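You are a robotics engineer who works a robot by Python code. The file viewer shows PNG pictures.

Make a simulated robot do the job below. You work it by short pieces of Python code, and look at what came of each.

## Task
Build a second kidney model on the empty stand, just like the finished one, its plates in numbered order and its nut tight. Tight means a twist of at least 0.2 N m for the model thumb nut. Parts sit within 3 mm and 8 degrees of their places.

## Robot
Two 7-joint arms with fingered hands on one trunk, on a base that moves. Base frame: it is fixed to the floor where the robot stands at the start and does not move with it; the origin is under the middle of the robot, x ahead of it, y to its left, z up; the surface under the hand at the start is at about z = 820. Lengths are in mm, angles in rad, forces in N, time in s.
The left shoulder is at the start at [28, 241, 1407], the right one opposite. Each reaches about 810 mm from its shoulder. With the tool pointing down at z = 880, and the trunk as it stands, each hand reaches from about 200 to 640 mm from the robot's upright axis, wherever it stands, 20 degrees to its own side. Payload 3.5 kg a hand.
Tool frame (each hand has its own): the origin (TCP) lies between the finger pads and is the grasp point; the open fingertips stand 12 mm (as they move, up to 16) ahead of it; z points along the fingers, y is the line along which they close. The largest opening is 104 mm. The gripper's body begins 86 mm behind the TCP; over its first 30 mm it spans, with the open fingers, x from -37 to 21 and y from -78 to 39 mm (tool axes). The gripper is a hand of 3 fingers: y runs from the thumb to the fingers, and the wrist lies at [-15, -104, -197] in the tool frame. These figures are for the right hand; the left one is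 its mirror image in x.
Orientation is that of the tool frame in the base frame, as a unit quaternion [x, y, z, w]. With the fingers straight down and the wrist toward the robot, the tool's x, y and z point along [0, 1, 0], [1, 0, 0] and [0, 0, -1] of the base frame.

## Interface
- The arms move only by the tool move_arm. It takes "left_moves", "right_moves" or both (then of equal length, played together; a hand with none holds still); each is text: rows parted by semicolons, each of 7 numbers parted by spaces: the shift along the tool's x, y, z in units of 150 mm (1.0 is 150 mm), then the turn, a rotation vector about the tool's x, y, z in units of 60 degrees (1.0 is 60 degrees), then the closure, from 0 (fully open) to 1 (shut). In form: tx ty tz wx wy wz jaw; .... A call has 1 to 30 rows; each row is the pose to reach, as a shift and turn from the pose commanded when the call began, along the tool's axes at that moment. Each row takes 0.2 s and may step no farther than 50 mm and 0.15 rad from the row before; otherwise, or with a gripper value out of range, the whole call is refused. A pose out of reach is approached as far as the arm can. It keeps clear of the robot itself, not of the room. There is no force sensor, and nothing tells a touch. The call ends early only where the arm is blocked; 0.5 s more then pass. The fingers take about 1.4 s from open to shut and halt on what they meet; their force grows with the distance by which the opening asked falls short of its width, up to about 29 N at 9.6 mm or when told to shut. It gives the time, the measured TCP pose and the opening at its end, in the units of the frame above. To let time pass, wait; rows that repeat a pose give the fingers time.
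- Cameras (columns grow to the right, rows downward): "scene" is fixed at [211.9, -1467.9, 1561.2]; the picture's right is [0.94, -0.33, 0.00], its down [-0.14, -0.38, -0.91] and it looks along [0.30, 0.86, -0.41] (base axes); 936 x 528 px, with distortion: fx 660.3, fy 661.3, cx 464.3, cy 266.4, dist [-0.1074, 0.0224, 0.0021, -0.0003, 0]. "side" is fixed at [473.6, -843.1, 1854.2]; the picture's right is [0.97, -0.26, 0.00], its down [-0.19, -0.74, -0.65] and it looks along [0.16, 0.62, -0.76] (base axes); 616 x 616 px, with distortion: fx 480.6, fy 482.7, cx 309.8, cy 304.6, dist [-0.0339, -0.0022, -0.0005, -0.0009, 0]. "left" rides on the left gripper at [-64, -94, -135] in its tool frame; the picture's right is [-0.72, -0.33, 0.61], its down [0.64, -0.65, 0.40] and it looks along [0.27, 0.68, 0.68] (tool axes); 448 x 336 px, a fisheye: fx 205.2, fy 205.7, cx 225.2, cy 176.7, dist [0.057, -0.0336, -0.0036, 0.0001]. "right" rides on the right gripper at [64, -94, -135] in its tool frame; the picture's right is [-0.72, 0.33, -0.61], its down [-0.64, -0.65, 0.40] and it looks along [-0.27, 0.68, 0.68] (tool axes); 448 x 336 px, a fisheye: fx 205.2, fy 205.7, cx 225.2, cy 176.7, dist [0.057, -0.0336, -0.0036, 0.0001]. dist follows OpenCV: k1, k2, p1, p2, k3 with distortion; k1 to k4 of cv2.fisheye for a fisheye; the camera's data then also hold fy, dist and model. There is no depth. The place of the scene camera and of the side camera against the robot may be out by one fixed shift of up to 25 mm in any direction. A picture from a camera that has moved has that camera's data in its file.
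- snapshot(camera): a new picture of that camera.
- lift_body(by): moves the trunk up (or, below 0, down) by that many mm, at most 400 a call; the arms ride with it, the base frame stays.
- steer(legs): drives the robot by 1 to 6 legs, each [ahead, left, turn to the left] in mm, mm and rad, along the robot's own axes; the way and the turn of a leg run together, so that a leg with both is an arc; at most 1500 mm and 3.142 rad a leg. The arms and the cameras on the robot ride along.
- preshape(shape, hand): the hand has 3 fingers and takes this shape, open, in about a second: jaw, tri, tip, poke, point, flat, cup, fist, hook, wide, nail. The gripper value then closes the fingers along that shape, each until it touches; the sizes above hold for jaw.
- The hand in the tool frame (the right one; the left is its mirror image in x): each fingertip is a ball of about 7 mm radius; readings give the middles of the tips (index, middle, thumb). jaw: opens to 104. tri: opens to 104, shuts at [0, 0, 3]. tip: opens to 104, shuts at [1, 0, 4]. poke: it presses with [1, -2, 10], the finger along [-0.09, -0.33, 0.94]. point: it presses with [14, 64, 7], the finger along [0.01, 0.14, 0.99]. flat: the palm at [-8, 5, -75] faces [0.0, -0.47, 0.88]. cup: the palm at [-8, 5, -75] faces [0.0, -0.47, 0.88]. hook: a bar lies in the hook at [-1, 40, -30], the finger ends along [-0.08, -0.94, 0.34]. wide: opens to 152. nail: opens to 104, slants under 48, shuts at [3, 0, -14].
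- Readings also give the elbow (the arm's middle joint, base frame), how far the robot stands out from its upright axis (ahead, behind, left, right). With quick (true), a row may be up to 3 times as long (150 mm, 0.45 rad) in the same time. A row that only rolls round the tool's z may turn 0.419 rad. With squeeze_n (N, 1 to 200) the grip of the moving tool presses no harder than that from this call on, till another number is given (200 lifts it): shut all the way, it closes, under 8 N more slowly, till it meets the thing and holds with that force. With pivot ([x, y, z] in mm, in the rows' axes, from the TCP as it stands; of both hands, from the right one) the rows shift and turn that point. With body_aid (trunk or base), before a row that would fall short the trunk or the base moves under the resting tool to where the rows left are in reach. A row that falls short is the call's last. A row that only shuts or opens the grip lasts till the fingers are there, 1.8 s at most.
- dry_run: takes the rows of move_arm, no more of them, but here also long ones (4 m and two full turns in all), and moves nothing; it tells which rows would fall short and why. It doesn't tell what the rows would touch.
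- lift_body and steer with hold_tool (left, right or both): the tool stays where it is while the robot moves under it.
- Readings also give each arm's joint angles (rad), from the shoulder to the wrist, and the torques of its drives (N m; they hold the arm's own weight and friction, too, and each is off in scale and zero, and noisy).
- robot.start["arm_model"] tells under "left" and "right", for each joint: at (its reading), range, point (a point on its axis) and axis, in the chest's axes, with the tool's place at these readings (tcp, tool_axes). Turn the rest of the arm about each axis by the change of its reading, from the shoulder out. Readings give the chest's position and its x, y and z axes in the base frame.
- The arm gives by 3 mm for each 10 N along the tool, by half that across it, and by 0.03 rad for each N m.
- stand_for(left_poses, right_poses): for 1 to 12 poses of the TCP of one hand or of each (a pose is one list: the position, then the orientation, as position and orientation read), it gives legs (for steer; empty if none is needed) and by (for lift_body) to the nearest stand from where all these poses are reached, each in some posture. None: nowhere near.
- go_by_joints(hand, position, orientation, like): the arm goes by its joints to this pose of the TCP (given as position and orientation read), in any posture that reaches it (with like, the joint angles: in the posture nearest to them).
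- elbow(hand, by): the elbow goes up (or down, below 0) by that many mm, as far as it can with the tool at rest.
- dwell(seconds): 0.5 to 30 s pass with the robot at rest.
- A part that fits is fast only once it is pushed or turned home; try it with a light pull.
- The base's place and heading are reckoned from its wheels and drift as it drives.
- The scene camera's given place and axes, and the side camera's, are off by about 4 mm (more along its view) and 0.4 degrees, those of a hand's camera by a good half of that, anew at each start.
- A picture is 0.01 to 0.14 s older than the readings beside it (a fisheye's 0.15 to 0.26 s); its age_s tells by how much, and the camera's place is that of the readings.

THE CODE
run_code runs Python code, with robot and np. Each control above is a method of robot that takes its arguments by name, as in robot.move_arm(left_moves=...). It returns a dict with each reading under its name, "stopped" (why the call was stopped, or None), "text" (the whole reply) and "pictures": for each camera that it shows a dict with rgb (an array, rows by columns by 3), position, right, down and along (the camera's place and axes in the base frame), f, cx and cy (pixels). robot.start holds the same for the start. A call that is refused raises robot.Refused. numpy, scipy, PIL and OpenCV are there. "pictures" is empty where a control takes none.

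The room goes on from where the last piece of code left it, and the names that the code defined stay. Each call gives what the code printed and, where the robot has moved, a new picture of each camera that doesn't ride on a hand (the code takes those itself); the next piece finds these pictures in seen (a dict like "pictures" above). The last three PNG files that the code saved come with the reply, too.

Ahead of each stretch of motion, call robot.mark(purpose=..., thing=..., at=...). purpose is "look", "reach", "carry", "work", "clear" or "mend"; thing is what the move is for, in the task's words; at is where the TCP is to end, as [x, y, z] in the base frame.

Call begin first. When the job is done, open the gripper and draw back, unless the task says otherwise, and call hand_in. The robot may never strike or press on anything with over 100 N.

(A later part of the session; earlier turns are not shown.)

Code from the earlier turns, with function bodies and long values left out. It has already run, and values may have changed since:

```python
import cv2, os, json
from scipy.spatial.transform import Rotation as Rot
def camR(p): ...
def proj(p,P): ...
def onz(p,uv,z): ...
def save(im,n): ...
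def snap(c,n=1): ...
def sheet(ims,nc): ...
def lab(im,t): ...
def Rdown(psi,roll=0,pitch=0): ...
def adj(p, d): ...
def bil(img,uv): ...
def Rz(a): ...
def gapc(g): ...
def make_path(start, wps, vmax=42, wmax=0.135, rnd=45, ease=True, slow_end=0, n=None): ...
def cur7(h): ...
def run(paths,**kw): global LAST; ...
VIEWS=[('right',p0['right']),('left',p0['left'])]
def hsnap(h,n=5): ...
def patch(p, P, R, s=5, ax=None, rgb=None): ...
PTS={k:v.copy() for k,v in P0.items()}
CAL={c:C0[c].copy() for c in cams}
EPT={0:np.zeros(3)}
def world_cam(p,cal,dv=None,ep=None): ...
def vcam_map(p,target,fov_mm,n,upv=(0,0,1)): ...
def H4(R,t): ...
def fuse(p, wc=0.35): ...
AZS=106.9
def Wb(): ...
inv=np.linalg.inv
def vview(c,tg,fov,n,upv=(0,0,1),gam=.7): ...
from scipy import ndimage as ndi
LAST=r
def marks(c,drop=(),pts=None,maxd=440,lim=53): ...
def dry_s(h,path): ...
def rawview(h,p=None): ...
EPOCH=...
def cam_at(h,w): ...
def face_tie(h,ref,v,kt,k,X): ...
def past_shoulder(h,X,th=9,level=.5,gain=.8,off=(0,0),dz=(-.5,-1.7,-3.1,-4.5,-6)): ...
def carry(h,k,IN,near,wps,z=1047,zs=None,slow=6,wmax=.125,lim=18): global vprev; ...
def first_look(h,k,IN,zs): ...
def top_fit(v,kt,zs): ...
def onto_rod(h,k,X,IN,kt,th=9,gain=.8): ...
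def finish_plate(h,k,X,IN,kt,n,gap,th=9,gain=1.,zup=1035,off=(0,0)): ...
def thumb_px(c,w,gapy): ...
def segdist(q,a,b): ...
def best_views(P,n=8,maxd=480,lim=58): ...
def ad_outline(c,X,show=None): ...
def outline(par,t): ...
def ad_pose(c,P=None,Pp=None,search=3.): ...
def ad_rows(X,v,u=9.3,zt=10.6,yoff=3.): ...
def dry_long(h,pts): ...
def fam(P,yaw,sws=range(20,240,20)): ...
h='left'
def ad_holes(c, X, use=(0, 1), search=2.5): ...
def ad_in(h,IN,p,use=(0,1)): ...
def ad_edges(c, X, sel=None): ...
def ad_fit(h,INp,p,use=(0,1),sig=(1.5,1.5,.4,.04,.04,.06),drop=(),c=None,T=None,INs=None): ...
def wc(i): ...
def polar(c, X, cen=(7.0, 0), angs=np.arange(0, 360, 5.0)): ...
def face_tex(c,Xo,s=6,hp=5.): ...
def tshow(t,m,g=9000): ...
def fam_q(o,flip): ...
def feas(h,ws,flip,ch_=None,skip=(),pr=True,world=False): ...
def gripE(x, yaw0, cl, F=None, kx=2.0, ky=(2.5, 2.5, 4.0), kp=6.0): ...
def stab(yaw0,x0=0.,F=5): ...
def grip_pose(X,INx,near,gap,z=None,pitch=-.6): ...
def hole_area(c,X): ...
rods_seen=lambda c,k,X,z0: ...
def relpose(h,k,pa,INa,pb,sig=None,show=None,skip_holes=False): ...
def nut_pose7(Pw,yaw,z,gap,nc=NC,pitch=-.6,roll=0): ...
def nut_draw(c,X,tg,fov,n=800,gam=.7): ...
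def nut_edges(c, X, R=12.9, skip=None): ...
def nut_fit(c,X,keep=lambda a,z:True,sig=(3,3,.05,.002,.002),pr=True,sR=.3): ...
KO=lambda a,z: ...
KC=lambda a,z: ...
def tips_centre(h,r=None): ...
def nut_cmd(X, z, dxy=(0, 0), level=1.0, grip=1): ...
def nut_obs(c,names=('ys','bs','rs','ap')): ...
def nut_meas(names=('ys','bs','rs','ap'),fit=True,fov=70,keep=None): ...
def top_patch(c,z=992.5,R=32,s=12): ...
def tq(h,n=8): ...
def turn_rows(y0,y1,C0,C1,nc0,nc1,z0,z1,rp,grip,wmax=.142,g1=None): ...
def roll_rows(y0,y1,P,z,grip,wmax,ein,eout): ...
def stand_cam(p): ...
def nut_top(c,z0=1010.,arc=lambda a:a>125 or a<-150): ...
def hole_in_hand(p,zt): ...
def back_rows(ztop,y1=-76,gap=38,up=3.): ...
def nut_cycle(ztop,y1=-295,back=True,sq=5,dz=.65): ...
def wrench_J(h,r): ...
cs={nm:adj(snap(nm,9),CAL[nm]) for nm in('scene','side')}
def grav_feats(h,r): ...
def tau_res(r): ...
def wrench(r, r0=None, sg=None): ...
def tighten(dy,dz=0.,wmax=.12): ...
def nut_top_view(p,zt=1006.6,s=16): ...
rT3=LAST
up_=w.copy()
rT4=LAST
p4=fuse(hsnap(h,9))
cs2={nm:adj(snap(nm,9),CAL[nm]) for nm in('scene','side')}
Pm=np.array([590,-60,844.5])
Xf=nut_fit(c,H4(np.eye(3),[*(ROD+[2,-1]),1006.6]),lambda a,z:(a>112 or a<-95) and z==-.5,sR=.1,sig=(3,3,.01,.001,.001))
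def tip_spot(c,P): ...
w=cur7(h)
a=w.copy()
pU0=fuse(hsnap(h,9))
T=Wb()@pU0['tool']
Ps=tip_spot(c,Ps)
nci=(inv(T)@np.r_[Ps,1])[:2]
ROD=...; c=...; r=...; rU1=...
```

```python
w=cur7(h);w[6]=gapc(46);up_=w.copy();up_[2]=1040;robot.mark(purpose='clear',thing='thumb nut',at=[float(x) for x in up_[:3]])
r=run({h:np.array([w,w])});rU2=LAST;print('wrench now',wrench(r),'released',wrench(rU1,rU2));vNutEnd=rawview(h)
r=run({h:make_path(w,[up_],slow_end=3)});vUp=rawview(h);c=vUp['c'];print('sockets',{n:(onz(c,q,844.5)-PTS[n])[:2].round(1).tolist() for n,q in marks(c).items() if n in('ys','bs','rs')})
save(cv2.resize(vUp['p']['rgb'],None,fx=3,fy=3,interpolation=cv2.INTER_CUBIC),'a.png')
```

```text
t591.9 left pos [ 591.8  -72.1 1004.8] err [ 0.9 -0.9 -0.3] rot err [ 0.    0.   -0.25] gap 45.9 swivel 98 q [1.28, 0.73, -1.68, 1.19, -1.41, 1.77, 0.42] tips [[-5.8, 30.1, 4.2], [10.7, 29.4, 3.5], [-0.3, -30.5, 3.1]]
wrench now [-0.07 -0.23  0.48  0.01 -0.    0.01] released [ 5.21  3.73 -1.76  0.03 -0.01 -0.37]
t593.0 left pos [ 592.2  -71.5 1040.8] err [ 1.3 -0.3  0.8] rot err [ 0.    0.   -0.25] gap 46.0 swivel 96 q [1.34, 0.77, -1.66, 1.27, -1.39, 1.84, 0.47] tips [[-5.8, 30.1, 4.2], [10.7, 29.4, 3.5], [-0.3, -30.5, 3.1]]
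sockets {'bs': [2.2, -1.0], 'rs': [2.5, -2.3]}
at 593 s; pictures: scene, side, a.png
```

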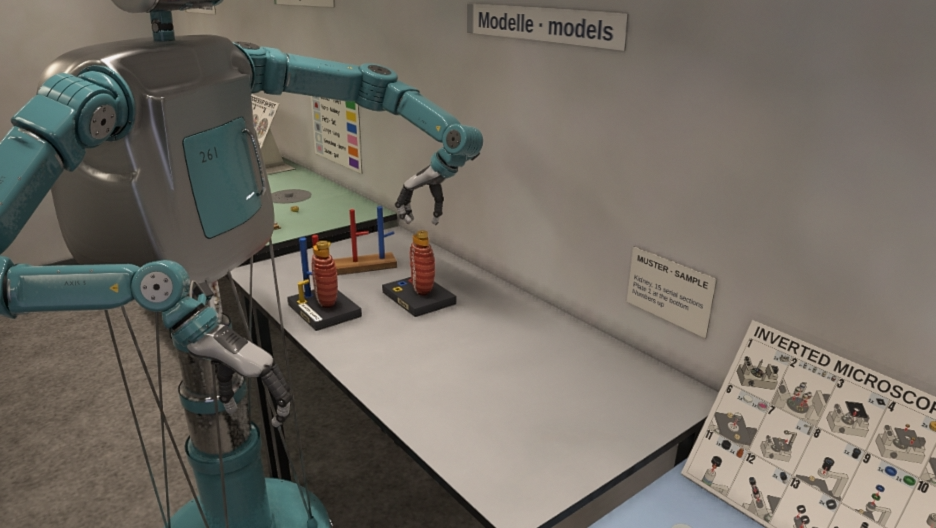

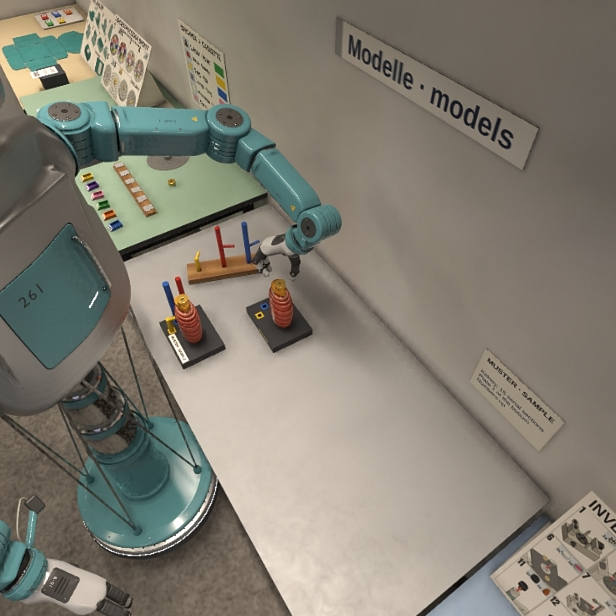

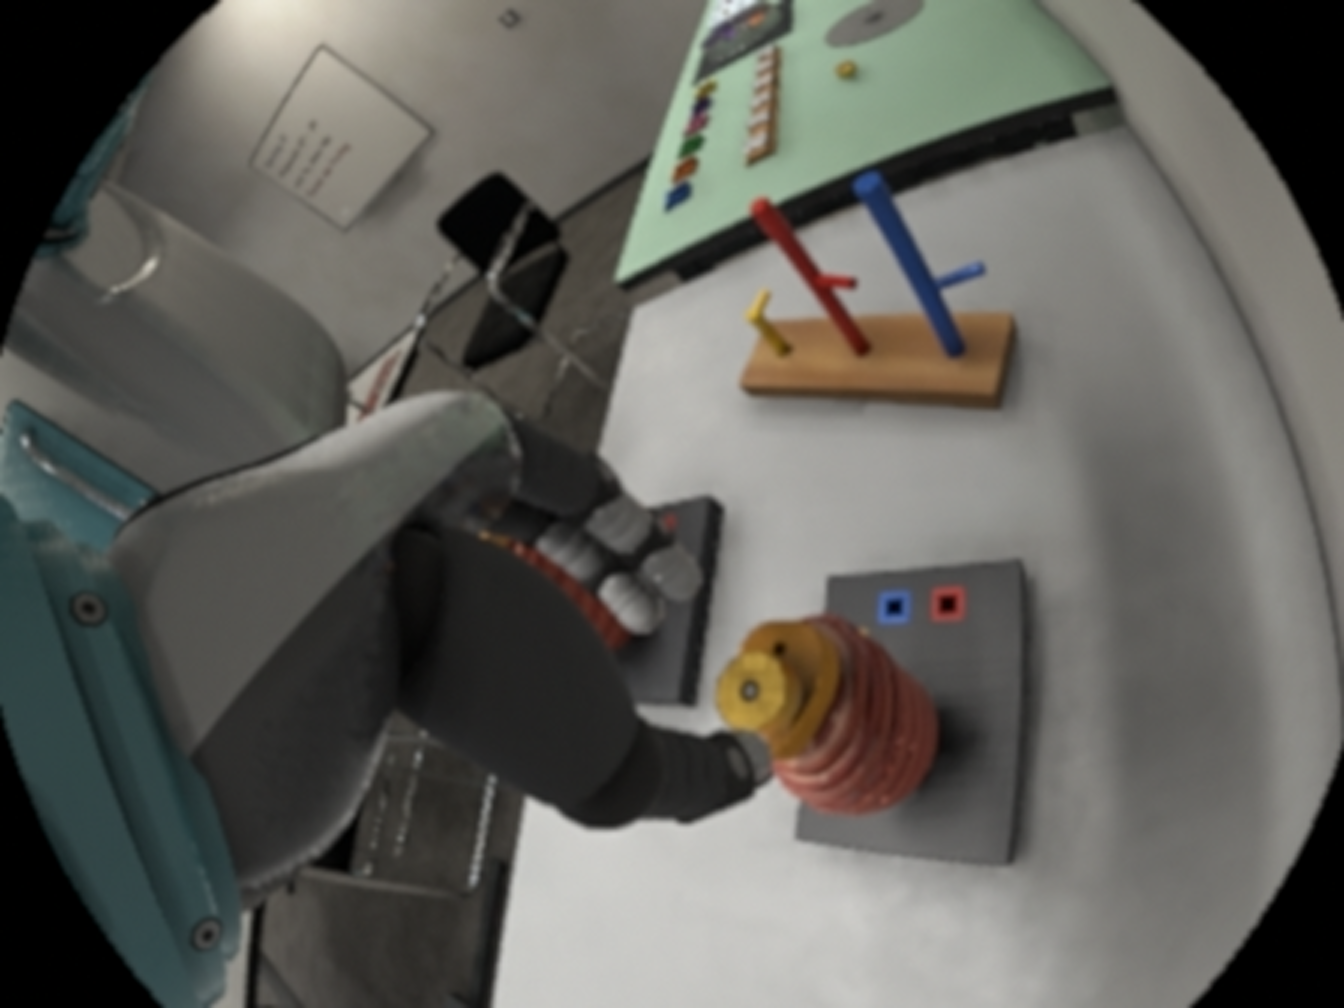

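```python
def gallery(P,fov,name,maxd=330,cosl=.975,n=380,lim=60,idx=None,mx=15):
    bv=best_views(np.array(P,float),maxd=maxd,lim=lim);sel=[]
    for b in bv:
        if idx and not idx(b[1]): continue
        a=(P-b[3]['position'])/b[0]
        if all(a@s[1]<cosl for s in sel): sel.append((b,a))
    ims=[lab(vview(b[3],P,fov,n),'%d d%d el%d az%d'%(b[1],b[0],np.degrees(np.arcsin(-a[2])),np.degrees(np.arctan2(a[1],a[0])))) for b,a in sel[:mx]];save(sheet(ims,5),name)
gallery(np.array([403,187,872.]),100,'a.png');gallery(np.array([515,182,905.]),230,'b.png');gallery(np.array([325,-10,880.]),130,'c.png',maxd=380)
```

```text
at 593 s; pictures: a.png, b.png, c.png
```

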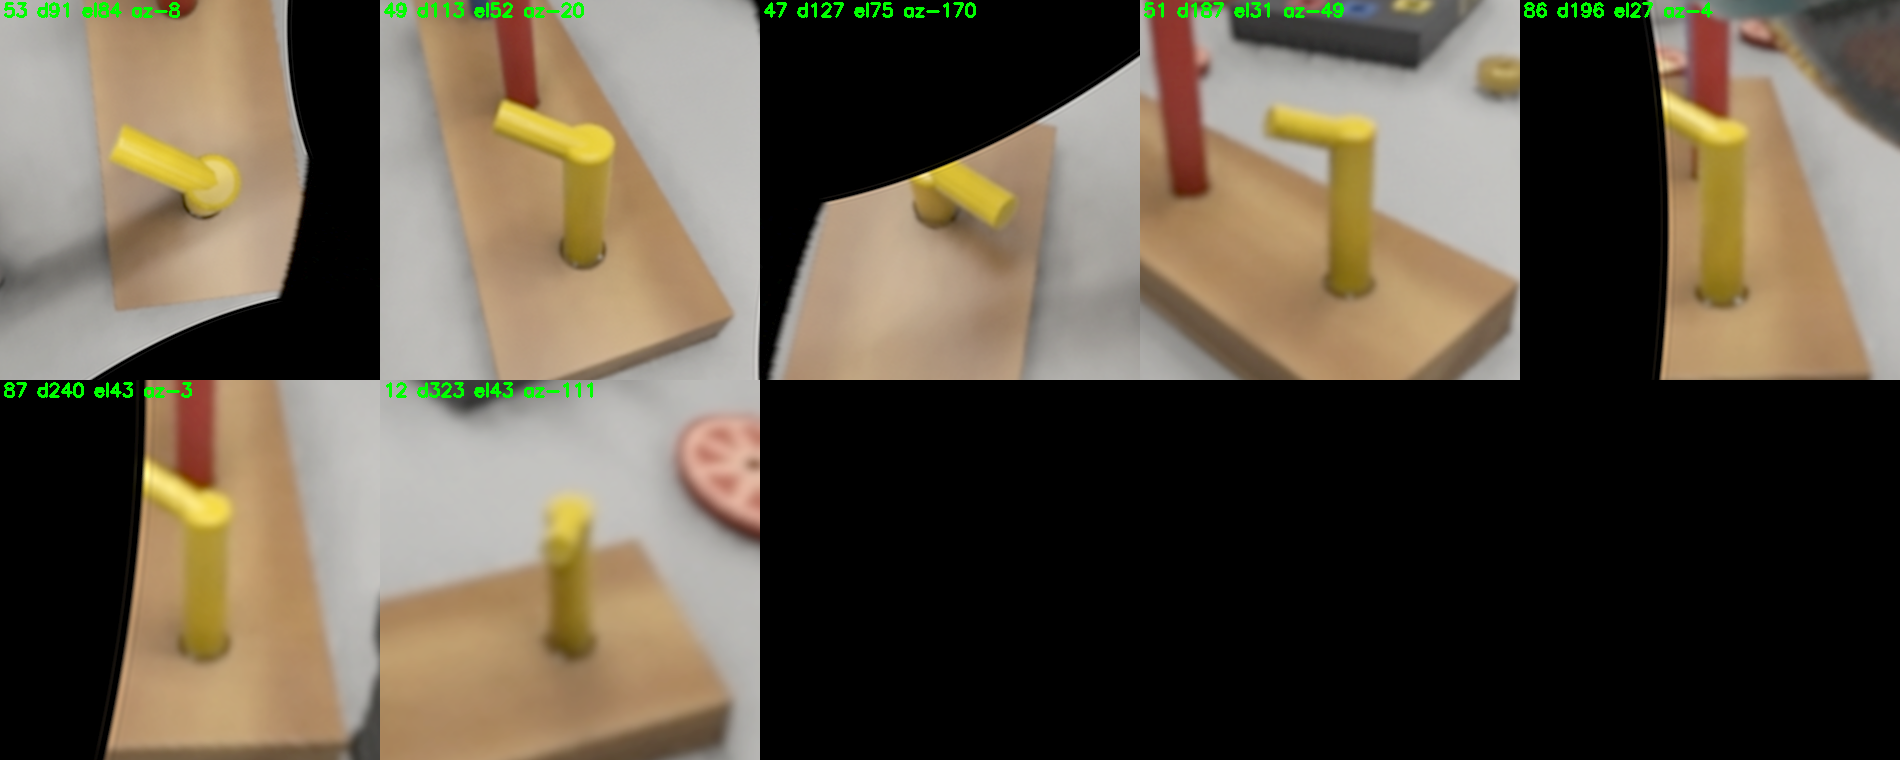

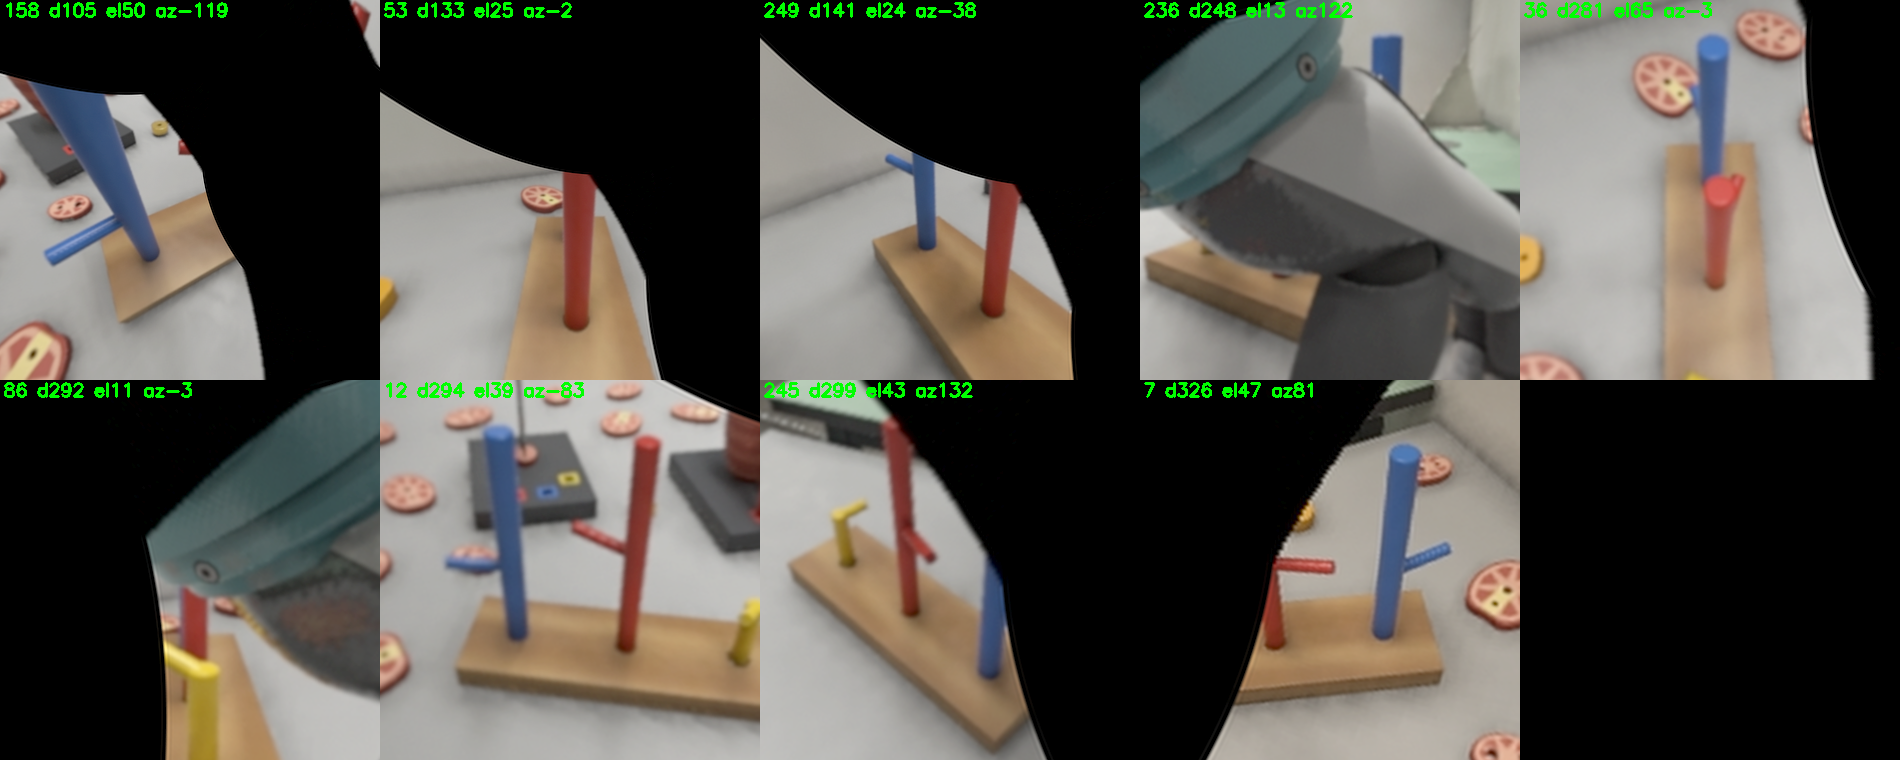

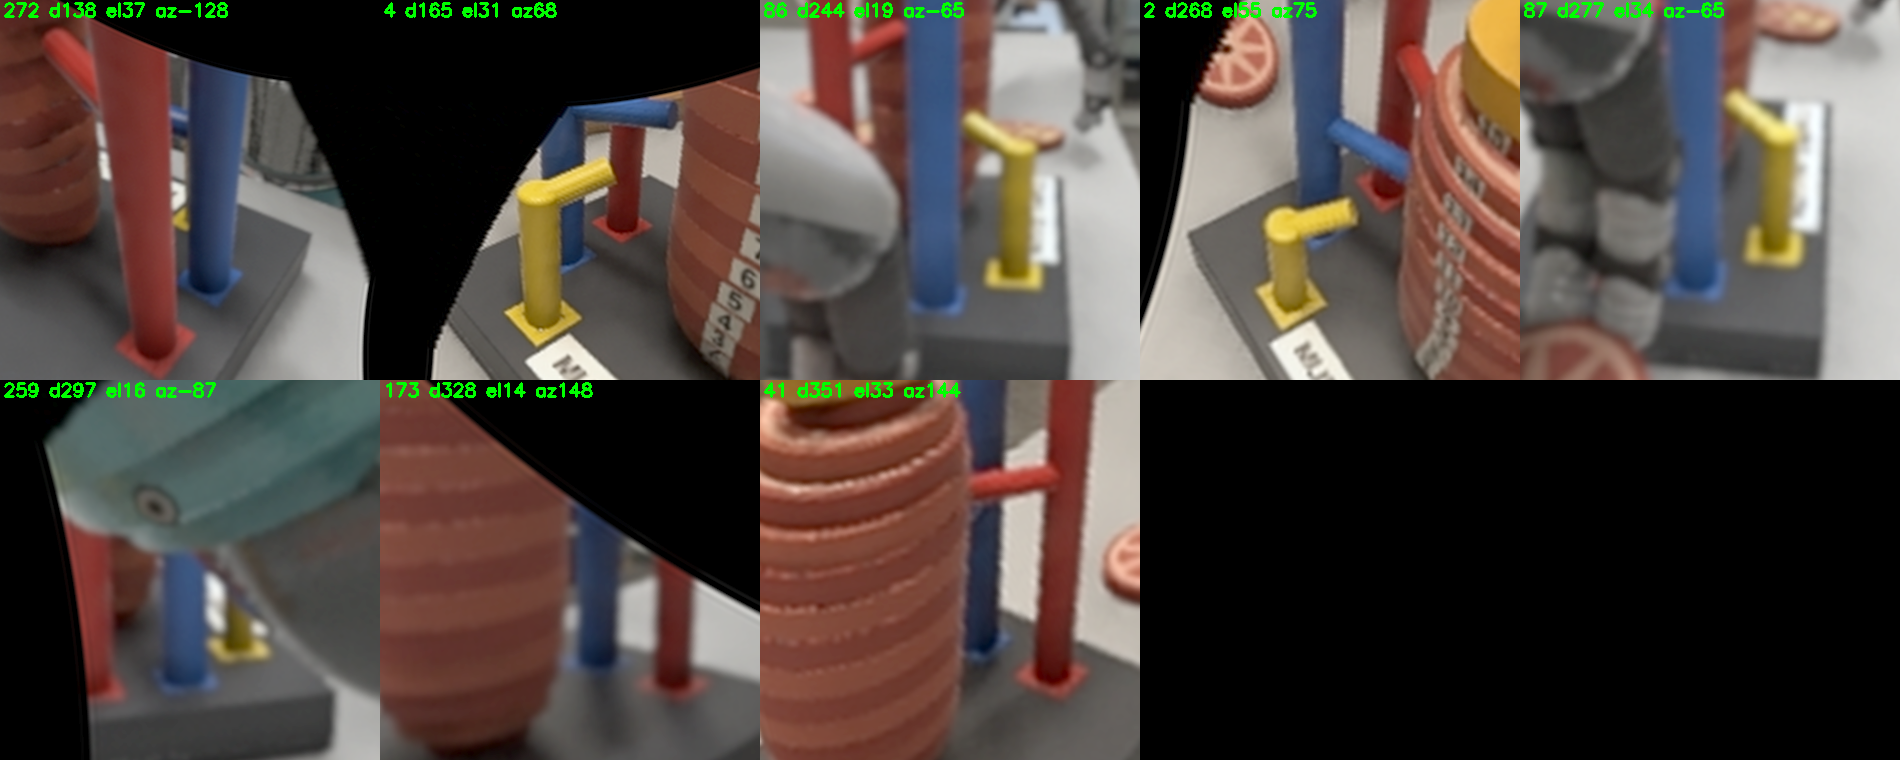

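```python
def chroma(c):
    if '_ch' not in c or c['_ch'][0] is not c['rgb']:
        I=c['rgb'].astype(np.float32);c['_ch']=(c['rgb'],(I+4)/(I.sum(2,keepdims=True)+12),I.sum(2))
    return c['_ch'][1],c['_ch'][2]
COLF={'blue':np.array([-1,0,1.]),'red':np.array([1,-1,0.]),'yel':np.array([0,1,-1.])};COLM={'blue':.16,'red':.22,'yel':.15}
def cyl_pts(cam,A,B,R,fs):
    # points of the two silhouette lines of a cylinder, with their outward directions
    d=(B-A)/np.linalg.norm(B-A);out=[]
    for f in fs:
        P=A+(B-A)*f;w=cam-P;w=w-d*(w@d);D=np.linalg.norm(w);w/=D;s=np.cross(d,w);k_=min(R/D,.9)
        for sg in(-1,1): n=w*k_+sg*s*np.sqrt(1-k_*k_);out.append((P+R*n,n))
    return out
def cap_pts(cam,P,d,R,angs=(-35,0,35),near=None):
    # rim points at a cylinder's end (d points out of the end) that lie on the silhouette
    w=cam-P;face=w@d>0;w=w-d*(w@d);w/=np.linalg.norm(w);s=np.cross(d,w);w=-w if face else w
    return [(P+R*(w*np.cos(a)+s*np.sin(a)),w*np.cos(a)+s*np.sin(a)) for a in np.radians(angs)]
def ves_geo(g):
    R,H,hb,az,sl,L,rb=g;d=np.array([np.cos(np.radians(az))*np.cos(np.radians(sl)),np.sin(np.radians(az))*np.cos(np.radians(sl)),np.sin(np.radians(sl))]);A=np.array([0,0,hb]);return A,A+d*L,d
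def ves_pts(c,X,g,parts='ptbfe',zr=None):
    R,H,hb,az,sl,L,rb=g;cam=(inv(X)@np.r_[c['position'],1])[:3];A,B,d=ves_geo(g);ez=np.array([0,0,1.]);out=[]
    if 'p' in parts: out+=cyl_pts(cam,ez*0,ez*H,R,(np.linspace(.06,.96,14 if H>80 else 7) if zr is None else np.linspace(*zr,12)/H))
    if 't' in parts: out+=cap_pts(cam,ez*(H-.3),ez,R-.2)
    if 'f' in parts: out+=cap_pts(cam,ez*0,-ez,R,(-50,-25,0,25,50))
    if 'b' in parts: out+=cyl_pts(cam,A,B,rb,np.linspace((R+5)/L,.93,5))
    if 'e' in parts: out+=cap_pts(cam,B,d,rb-.2,(-20,20))
    P=np.array([o[0] for o in out]);N=np.array([o[1] for o in out]);return P@X[:3,:3].T+X[:3,3],N@X[:3,:3].T
def ves_edges(c,col,P,N,srch=3.):
    ch,lum=chroma(c);F=ch@COLF[col].astype(np.float32);q=proj(c,P);n=proj(c,P+N*.3)-q;nn=np.linalg.norm(n,axis=1);n/=nn[:,None]+1e-9;s=np.arange(-srch-2,srch+2.01,.25);out=[]
    for i in range(len(P)):
        a=P[i]-c['position']
        if not(7<q[i,0]<F.shape[1]-8 and 7<q[i,1]<F.shape[0]-8) or a@c['along']/np.linalg.norm(a)<.45: continue
        uv=q[i]+s[:,None]*n[i];t=np.array([n[i,1],-n[i,0]]);lm=np.mean([bil(lum,uv+b*t) for b in(-.6,0,.6)],0)
        if lm.min()<25: continue
        pr=np.mean([bil(F*lum,uv+b*t) for b in(-.6,0,.6)],0);gd=-np.gradient(ndi.gaussian_filter1d(pr/lm,2,mode='nearest'));j=gd[8:-8].argmax()+8;ins,ou=(pr/lm)[j-8],(pr/lm)[j+8]
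        if ins<COLM[col] or ins-ou<.09 or j in(8,len(s)-9): continue
        # share of the vessel's colour, linear in the pixel values
        li,lo=lm[j-8],lm[j+8];u=pr[j-8:j+9]-ou*lm[j-8:j+9];f=np.clip(u/u[:4].max(),0,1);f[:f.argmax()]=1;e=s[j-8]+(f.sum()-.5)*.25
        out.append((i,q[i]+n[i]*e,n[i]))
    return out
def vH(x): return H4(Rot.from_rotvec([x[3],x[4],0]).as_matrix(),x[:3])
def ves_fit(col,cams,X0,g0,sx,sg,parts='ptbe',sc=(.5,.5,.4,.0026,.0026,.0026),its=3,srch=(4,2.5,2),zr=None,pr=True):
    sx=np.array(sx,float);sg=np.array(sg,float);sc=np.array(sc);S=np.r_[sx,sg,np.tile(sc,len(cams))];x=np.zeros(len(S));g0=np.array(g0,float)
    def mv(c,d):
        q=dict(c);R=Rot.from_rotvec(d[3:]).as_matrix();t=np.asarray(c['position'])+camR(c).T@[-4,-10,176];q['position']=t+R@(c['position']-t)+d[:3]
        for a in('right','down','along'): q[a]=R@c[a]
        return q
    def XX(x):
        X=X0.copy();X[:3,:3]=Rot.from_rotvec([x[3],x[4],0]).as_matrix()@X0[:3,:3];X[:3,3]+=x[:3];return X
    for c in cams: chroma(c)
    for it in range(its):
        cs_=[mv(c,x[12+6*j:18+6*j]) for j,c in enumerate(cams)];OBS=[ves_edges(c,col,*ves_pts(c,XX(x),g0+x[5:12],parts,zr),srch[min(it,len(srch)-1)]) for c in cs_]
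        def rv(x,j):
            o=OBS[j]
            if not o: return np.zeros(0)
            c=mv(cams[j],x[12+6*j:18+6*j]);P,_=ves_pts(c,XX(x),g0+x[5:12],parts,zr);return ((proj(c,P[[a[0] for a in o]])-np.array([a[1] for a in o]))*np.array([a[2] for a in o])).sum(1)/.35
        for gn in range(4):
            r0_=[rv(x,j) for j in range(len(cams))];J=[]
            for j in range(len(cams)):
                Jj=np.zeros((len(r0_[j]),len(x)))
                for i in list(range(12))+list(range(12+6*j,18+6*j)):
                    e=np.zeros(len(x));e[i]=min(S[i],1)*.02 if S[i]>.05 else 1e-4;Jj[:,i]=(rv(x+e,j)-r0_[j])/e[i]
                J.append(Jj)
            J=np.vstack(J);r_=np.concatenate(r0_);w=1/(1+r_**2/3);Hs=J.T@(J*w[:,None])+np.diag(1/S**2);x=x-np.linalg.solve(Hs,J.T@(w*r_)+x/S**2)
    sd=np.sqrt(np.diag(np.linalg.inv(Hs)));X=XX(x);g=g0+x[5:12]
    if pr: print(col,'foot',X[:3,3].round(2),'lean',np.degrees(X[:2,2]).round(2),'R,H,hb,az,sl,L,rb',g.round(2),'\n   sd',sd[:3].round(2),np.degrees(sd[3:5]).round(2),sd[5:12].round(2),'n',[len(o) for o in OBS],'mad %.2f'%(np.median(np.abs(r_))*.35*1.48))
    return X,g,[mv(c,x[12+6*j:18+6*j]) for j,c in enumerate(cams)]
def ves_draw(c,X,g,tg,fov,n=450,parts='ptbfe',up=(0,0,1)):
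    im=vview(c,tg,fov,n).copy();f,_=vcam_map(c,tg,fov,n)
    for x in f(ves_pts(c,X,g,parts)[0]): cv2.circle(im,tuple(np.round(x).astype(int)),2,(0,255,0),-1)
    return im
G0={'yel':[5.8,48,46,60,12,24,4.2],'red':[7,146,80,-20,10,41,4.3],'blue':[8,146,62,11,10,40,4.3]};RK={};GV={}
idx={'yel':[53,49,47,51,86,87,12],'red':[247,249,53,36,12,7,245,len(VIEWS)-1],'blue':[158,247,249,36,12,7,245,len(VIEWS)-1]};F0={'yel':[400,183,843],'red':[477,182,843],'blue':[552,181,843]};ims=[]
for col in G0:
    RK[col],GV[col],cc=ves_fit(col,[wc(i) for i in idx[col]],H4(np.eye(3),F0[col]),G0[col],(3,3,.01,.02,.02),(1,4,5,8,5,4,1),srch=(6,3,2))
    ims+=[ves_draw(c_,RK[col],GV[col],RK[col][:3,3]+[8,0,GV[col][1]/2],GV[col][1]*1.25+20,380) for c_ in (cc[:2]+cc[-4:-1])]
save(sheet(ims,5),'a.png')
```

```text
yel foot [400.88 183.04 843.  ] lean [-0.09  0.07] R,H,hb,az,sl,L,rb [ 5.47 47.94 44.68 61.44 20.72 25.35  3.7 ] 
   sd [0.34 0.26 0.01] [0.17 0.2 ] [0.05 0.38 0.48 0.73 1.19 1.57 0.05] n [11, 20, 10, 24, 15, 14, 28] mad 0.23
red foot [475.35 181.28 843.  ] lean [ 0.17 -0.25] R,H,hb,az,sl,L,rb [  6.07 146.48  76.28 -21.64  10.34  40.61   3.28] 
   sd [0.33 0.33 0.01] [0.12 0.12] [0.04 0.42 0.52 0.3  0.66 0.38 0.07] n [29, 14, 16, 39, 41, 9, 34, 39] mad 0.37
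blue foot [551.14 178.56 843.  ] lean [-0.01  0.04] R,H,hb,az,sl,L,rb [  7.04 147.31  60.29  13.72   8.69  39.53   3.52] 
   sd [0.33 0.35 0.01] [0.12 0.1 ] [0.04 0.36 0.38 0.34 0.47 0.3  0.04] n [24, 27, 24, 34, 38, 42, 7, 37] mad 0.25
at 593 s; pictures: a.png
```

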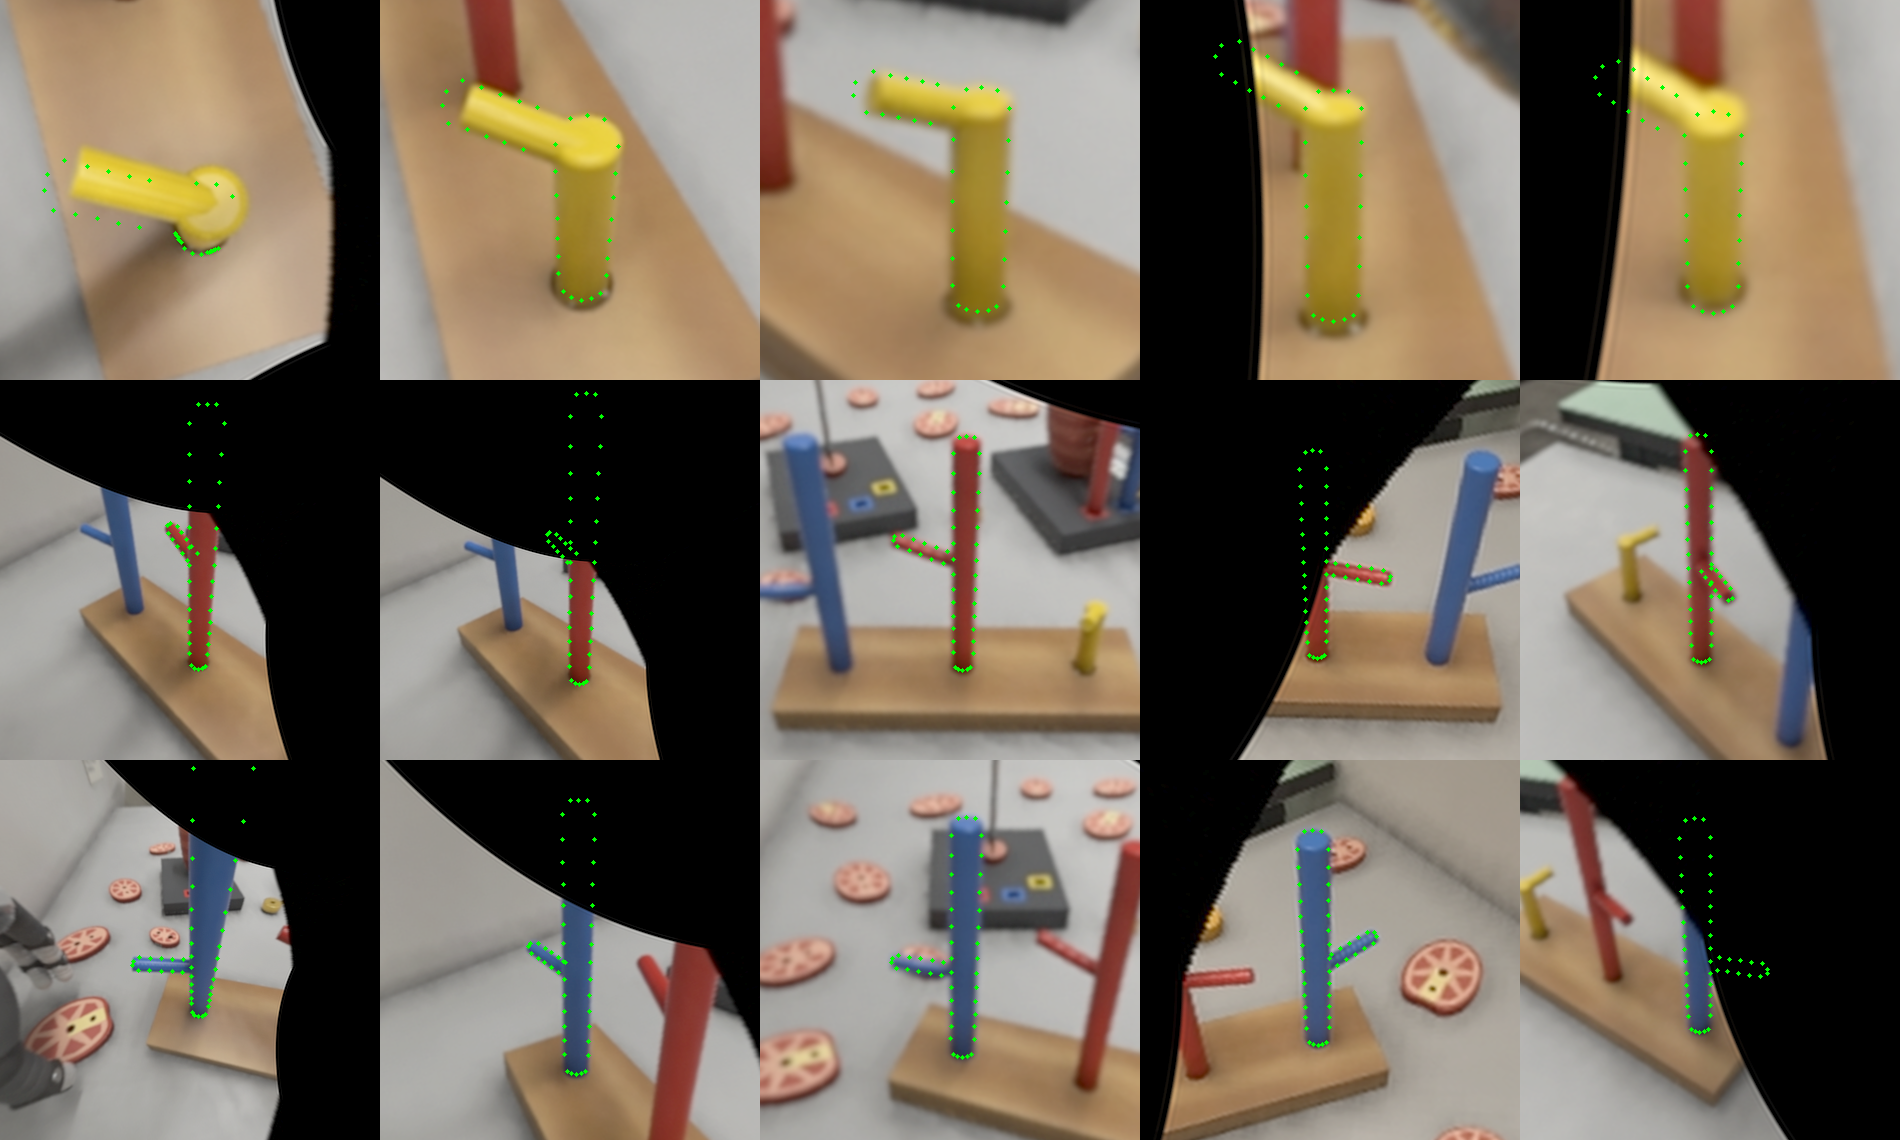

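```python
COLM['yel']=.12
RK['yel'],GV['yel'],cc=ves_fit('yel',[wc(i) for i in [49,47,51,87,12,len(VIEWS)-1]],RK['yel'],[5.5,48,44.7,61,20,21.8,3.7],(1,1,.01,.01,.01),(.5,2,3,5,5,1,.5),srch=(3,2,2))
ims=[ves_draw(c_,RK['yel'],GV['yel'],RK['yel'][:3,3]+[4,6,28],80,380) for c_ in cc[:5]]
SM={};GS_={};F0={'yel':[306,-26,844.5],'red':[354.5,12,844.5],'blue':[324,3,844.5]};idx={'yel':[4,2,86,87,3,255],'red':[272,2,41,86,255,4,299 if len(VIEWS)>299 else 255],'blue':[4,2,3,272,86,87]}
for col in G0:
    g=GV[col].copy();g[3]+=-70.5;g[1]-=.5
    SM[col],GS_[col],cc=ves_fit(col,[wc(i) for i in idx[col]],H4(np.eye(3),F0[col]),g,(3,3,.01,.003,.003),(.1,2,2,8,1,.5,.1),srch=(6,3,2))
    ims+=[ves_draw(c_,SM[col],GS_[col],SM[col][:3,3]+[0,-8,GS_[col][1]/2],GS_[col][1]*1.1+25,380) for c_ in cc[:5]]
save(sheet(ims,5),'a.png')
A=np.array([PTS[n][:2] for n in('ys','rs','bs')]);B=np.array([SM[c_][:2,3] for c_ in('yel','red','blue')]);a_=(A-A.mean(0))@[1,1j];b_=(B-B.mean(0))@[1,1j];rot=np.degrees(np.angle((b_*a_.conj()).sum()));print('sample turned by',rot,np.abs(b_-a_*np.exp(1j*np.radians(rot))).round(2),'rod at',B.mean(0)+Rz(np.radians(rot))[:2,:2]@(ROD-A.mean(0)),PTS['snut'])
for col in G0: print(col,'branch against the stand %.1f, in the rack %.1f'%(GS_[col][3]-(AZS+rot-180),GV[col][3]+1.7))
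```

```text
yel foot [400.96 182.61 843.  ] lean [-0.12  0.14] R,H,hb,az,sl,L,rb [ 5.48 47.65 44.21 61.28 21.43 22.08  3.7 ] 
   sd [0.36 0.31 0.01] [0.25 0.29] [0.05 0.41 0.48 0.61 0.98 0.29 0.04] n [21, 14, 28, 14, 28, 25] mad 0.30
yel foot [307.06 -29.34 844.5 ] lean [-0.15  0.03] R,H,hb,az,sl,L,rb [  5.67  51.08  47.63 -11.63  21.32  22.85   3.96] 
   sd [0.28 0.42 0.01] [0.17 0.14] [0.05 0.35 0.35 0.87 0.68 0.33 0.05] n [25, 25, 25, 26, 22, 9] mad 0.51
red foot [356.26  11.85 844.5 ] lean [-0.04 -0.1 ] R,H,hb,az,sl,L,rb [  6.3  149.58  79.45 -93.7    9.67  40.73   3.52] 
   sd [0.32 0.36 0.01] [0.1 0.1] [0.04 0.4  0.38 0.36 0.58 0.42 0.06] n [20, 32, 34, 27, 35, 7, 39] mad 0.47
blue foot [324.84   2.16 844.5 ] lean [0.03 0.13] R,H,hb,az,sl,L,rb [  7.29 149.02  60.08 -54.96   8.24  39.58   3.68] 
   sd [0.27 0.43 0.01] [0.14 0.1 ] [0.04 0.48 0.37 0.56 0.57 0.5  0.06] n [6, 31, 15, 15, 25, 32] mad 0.53
sample turned by 1.4251127727617101 [1.18 0.8  1.01] rod at [364.866 -71.018] [ 362.533  -72.159 1006.479]
yel branch against the stand 59.0, in the rack 63.0
red branch against the stand -23.0, in the rack -19.9
blue branch against the stand 15.7, in the rack 15.4
at 593 s; pictures: a.png
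```

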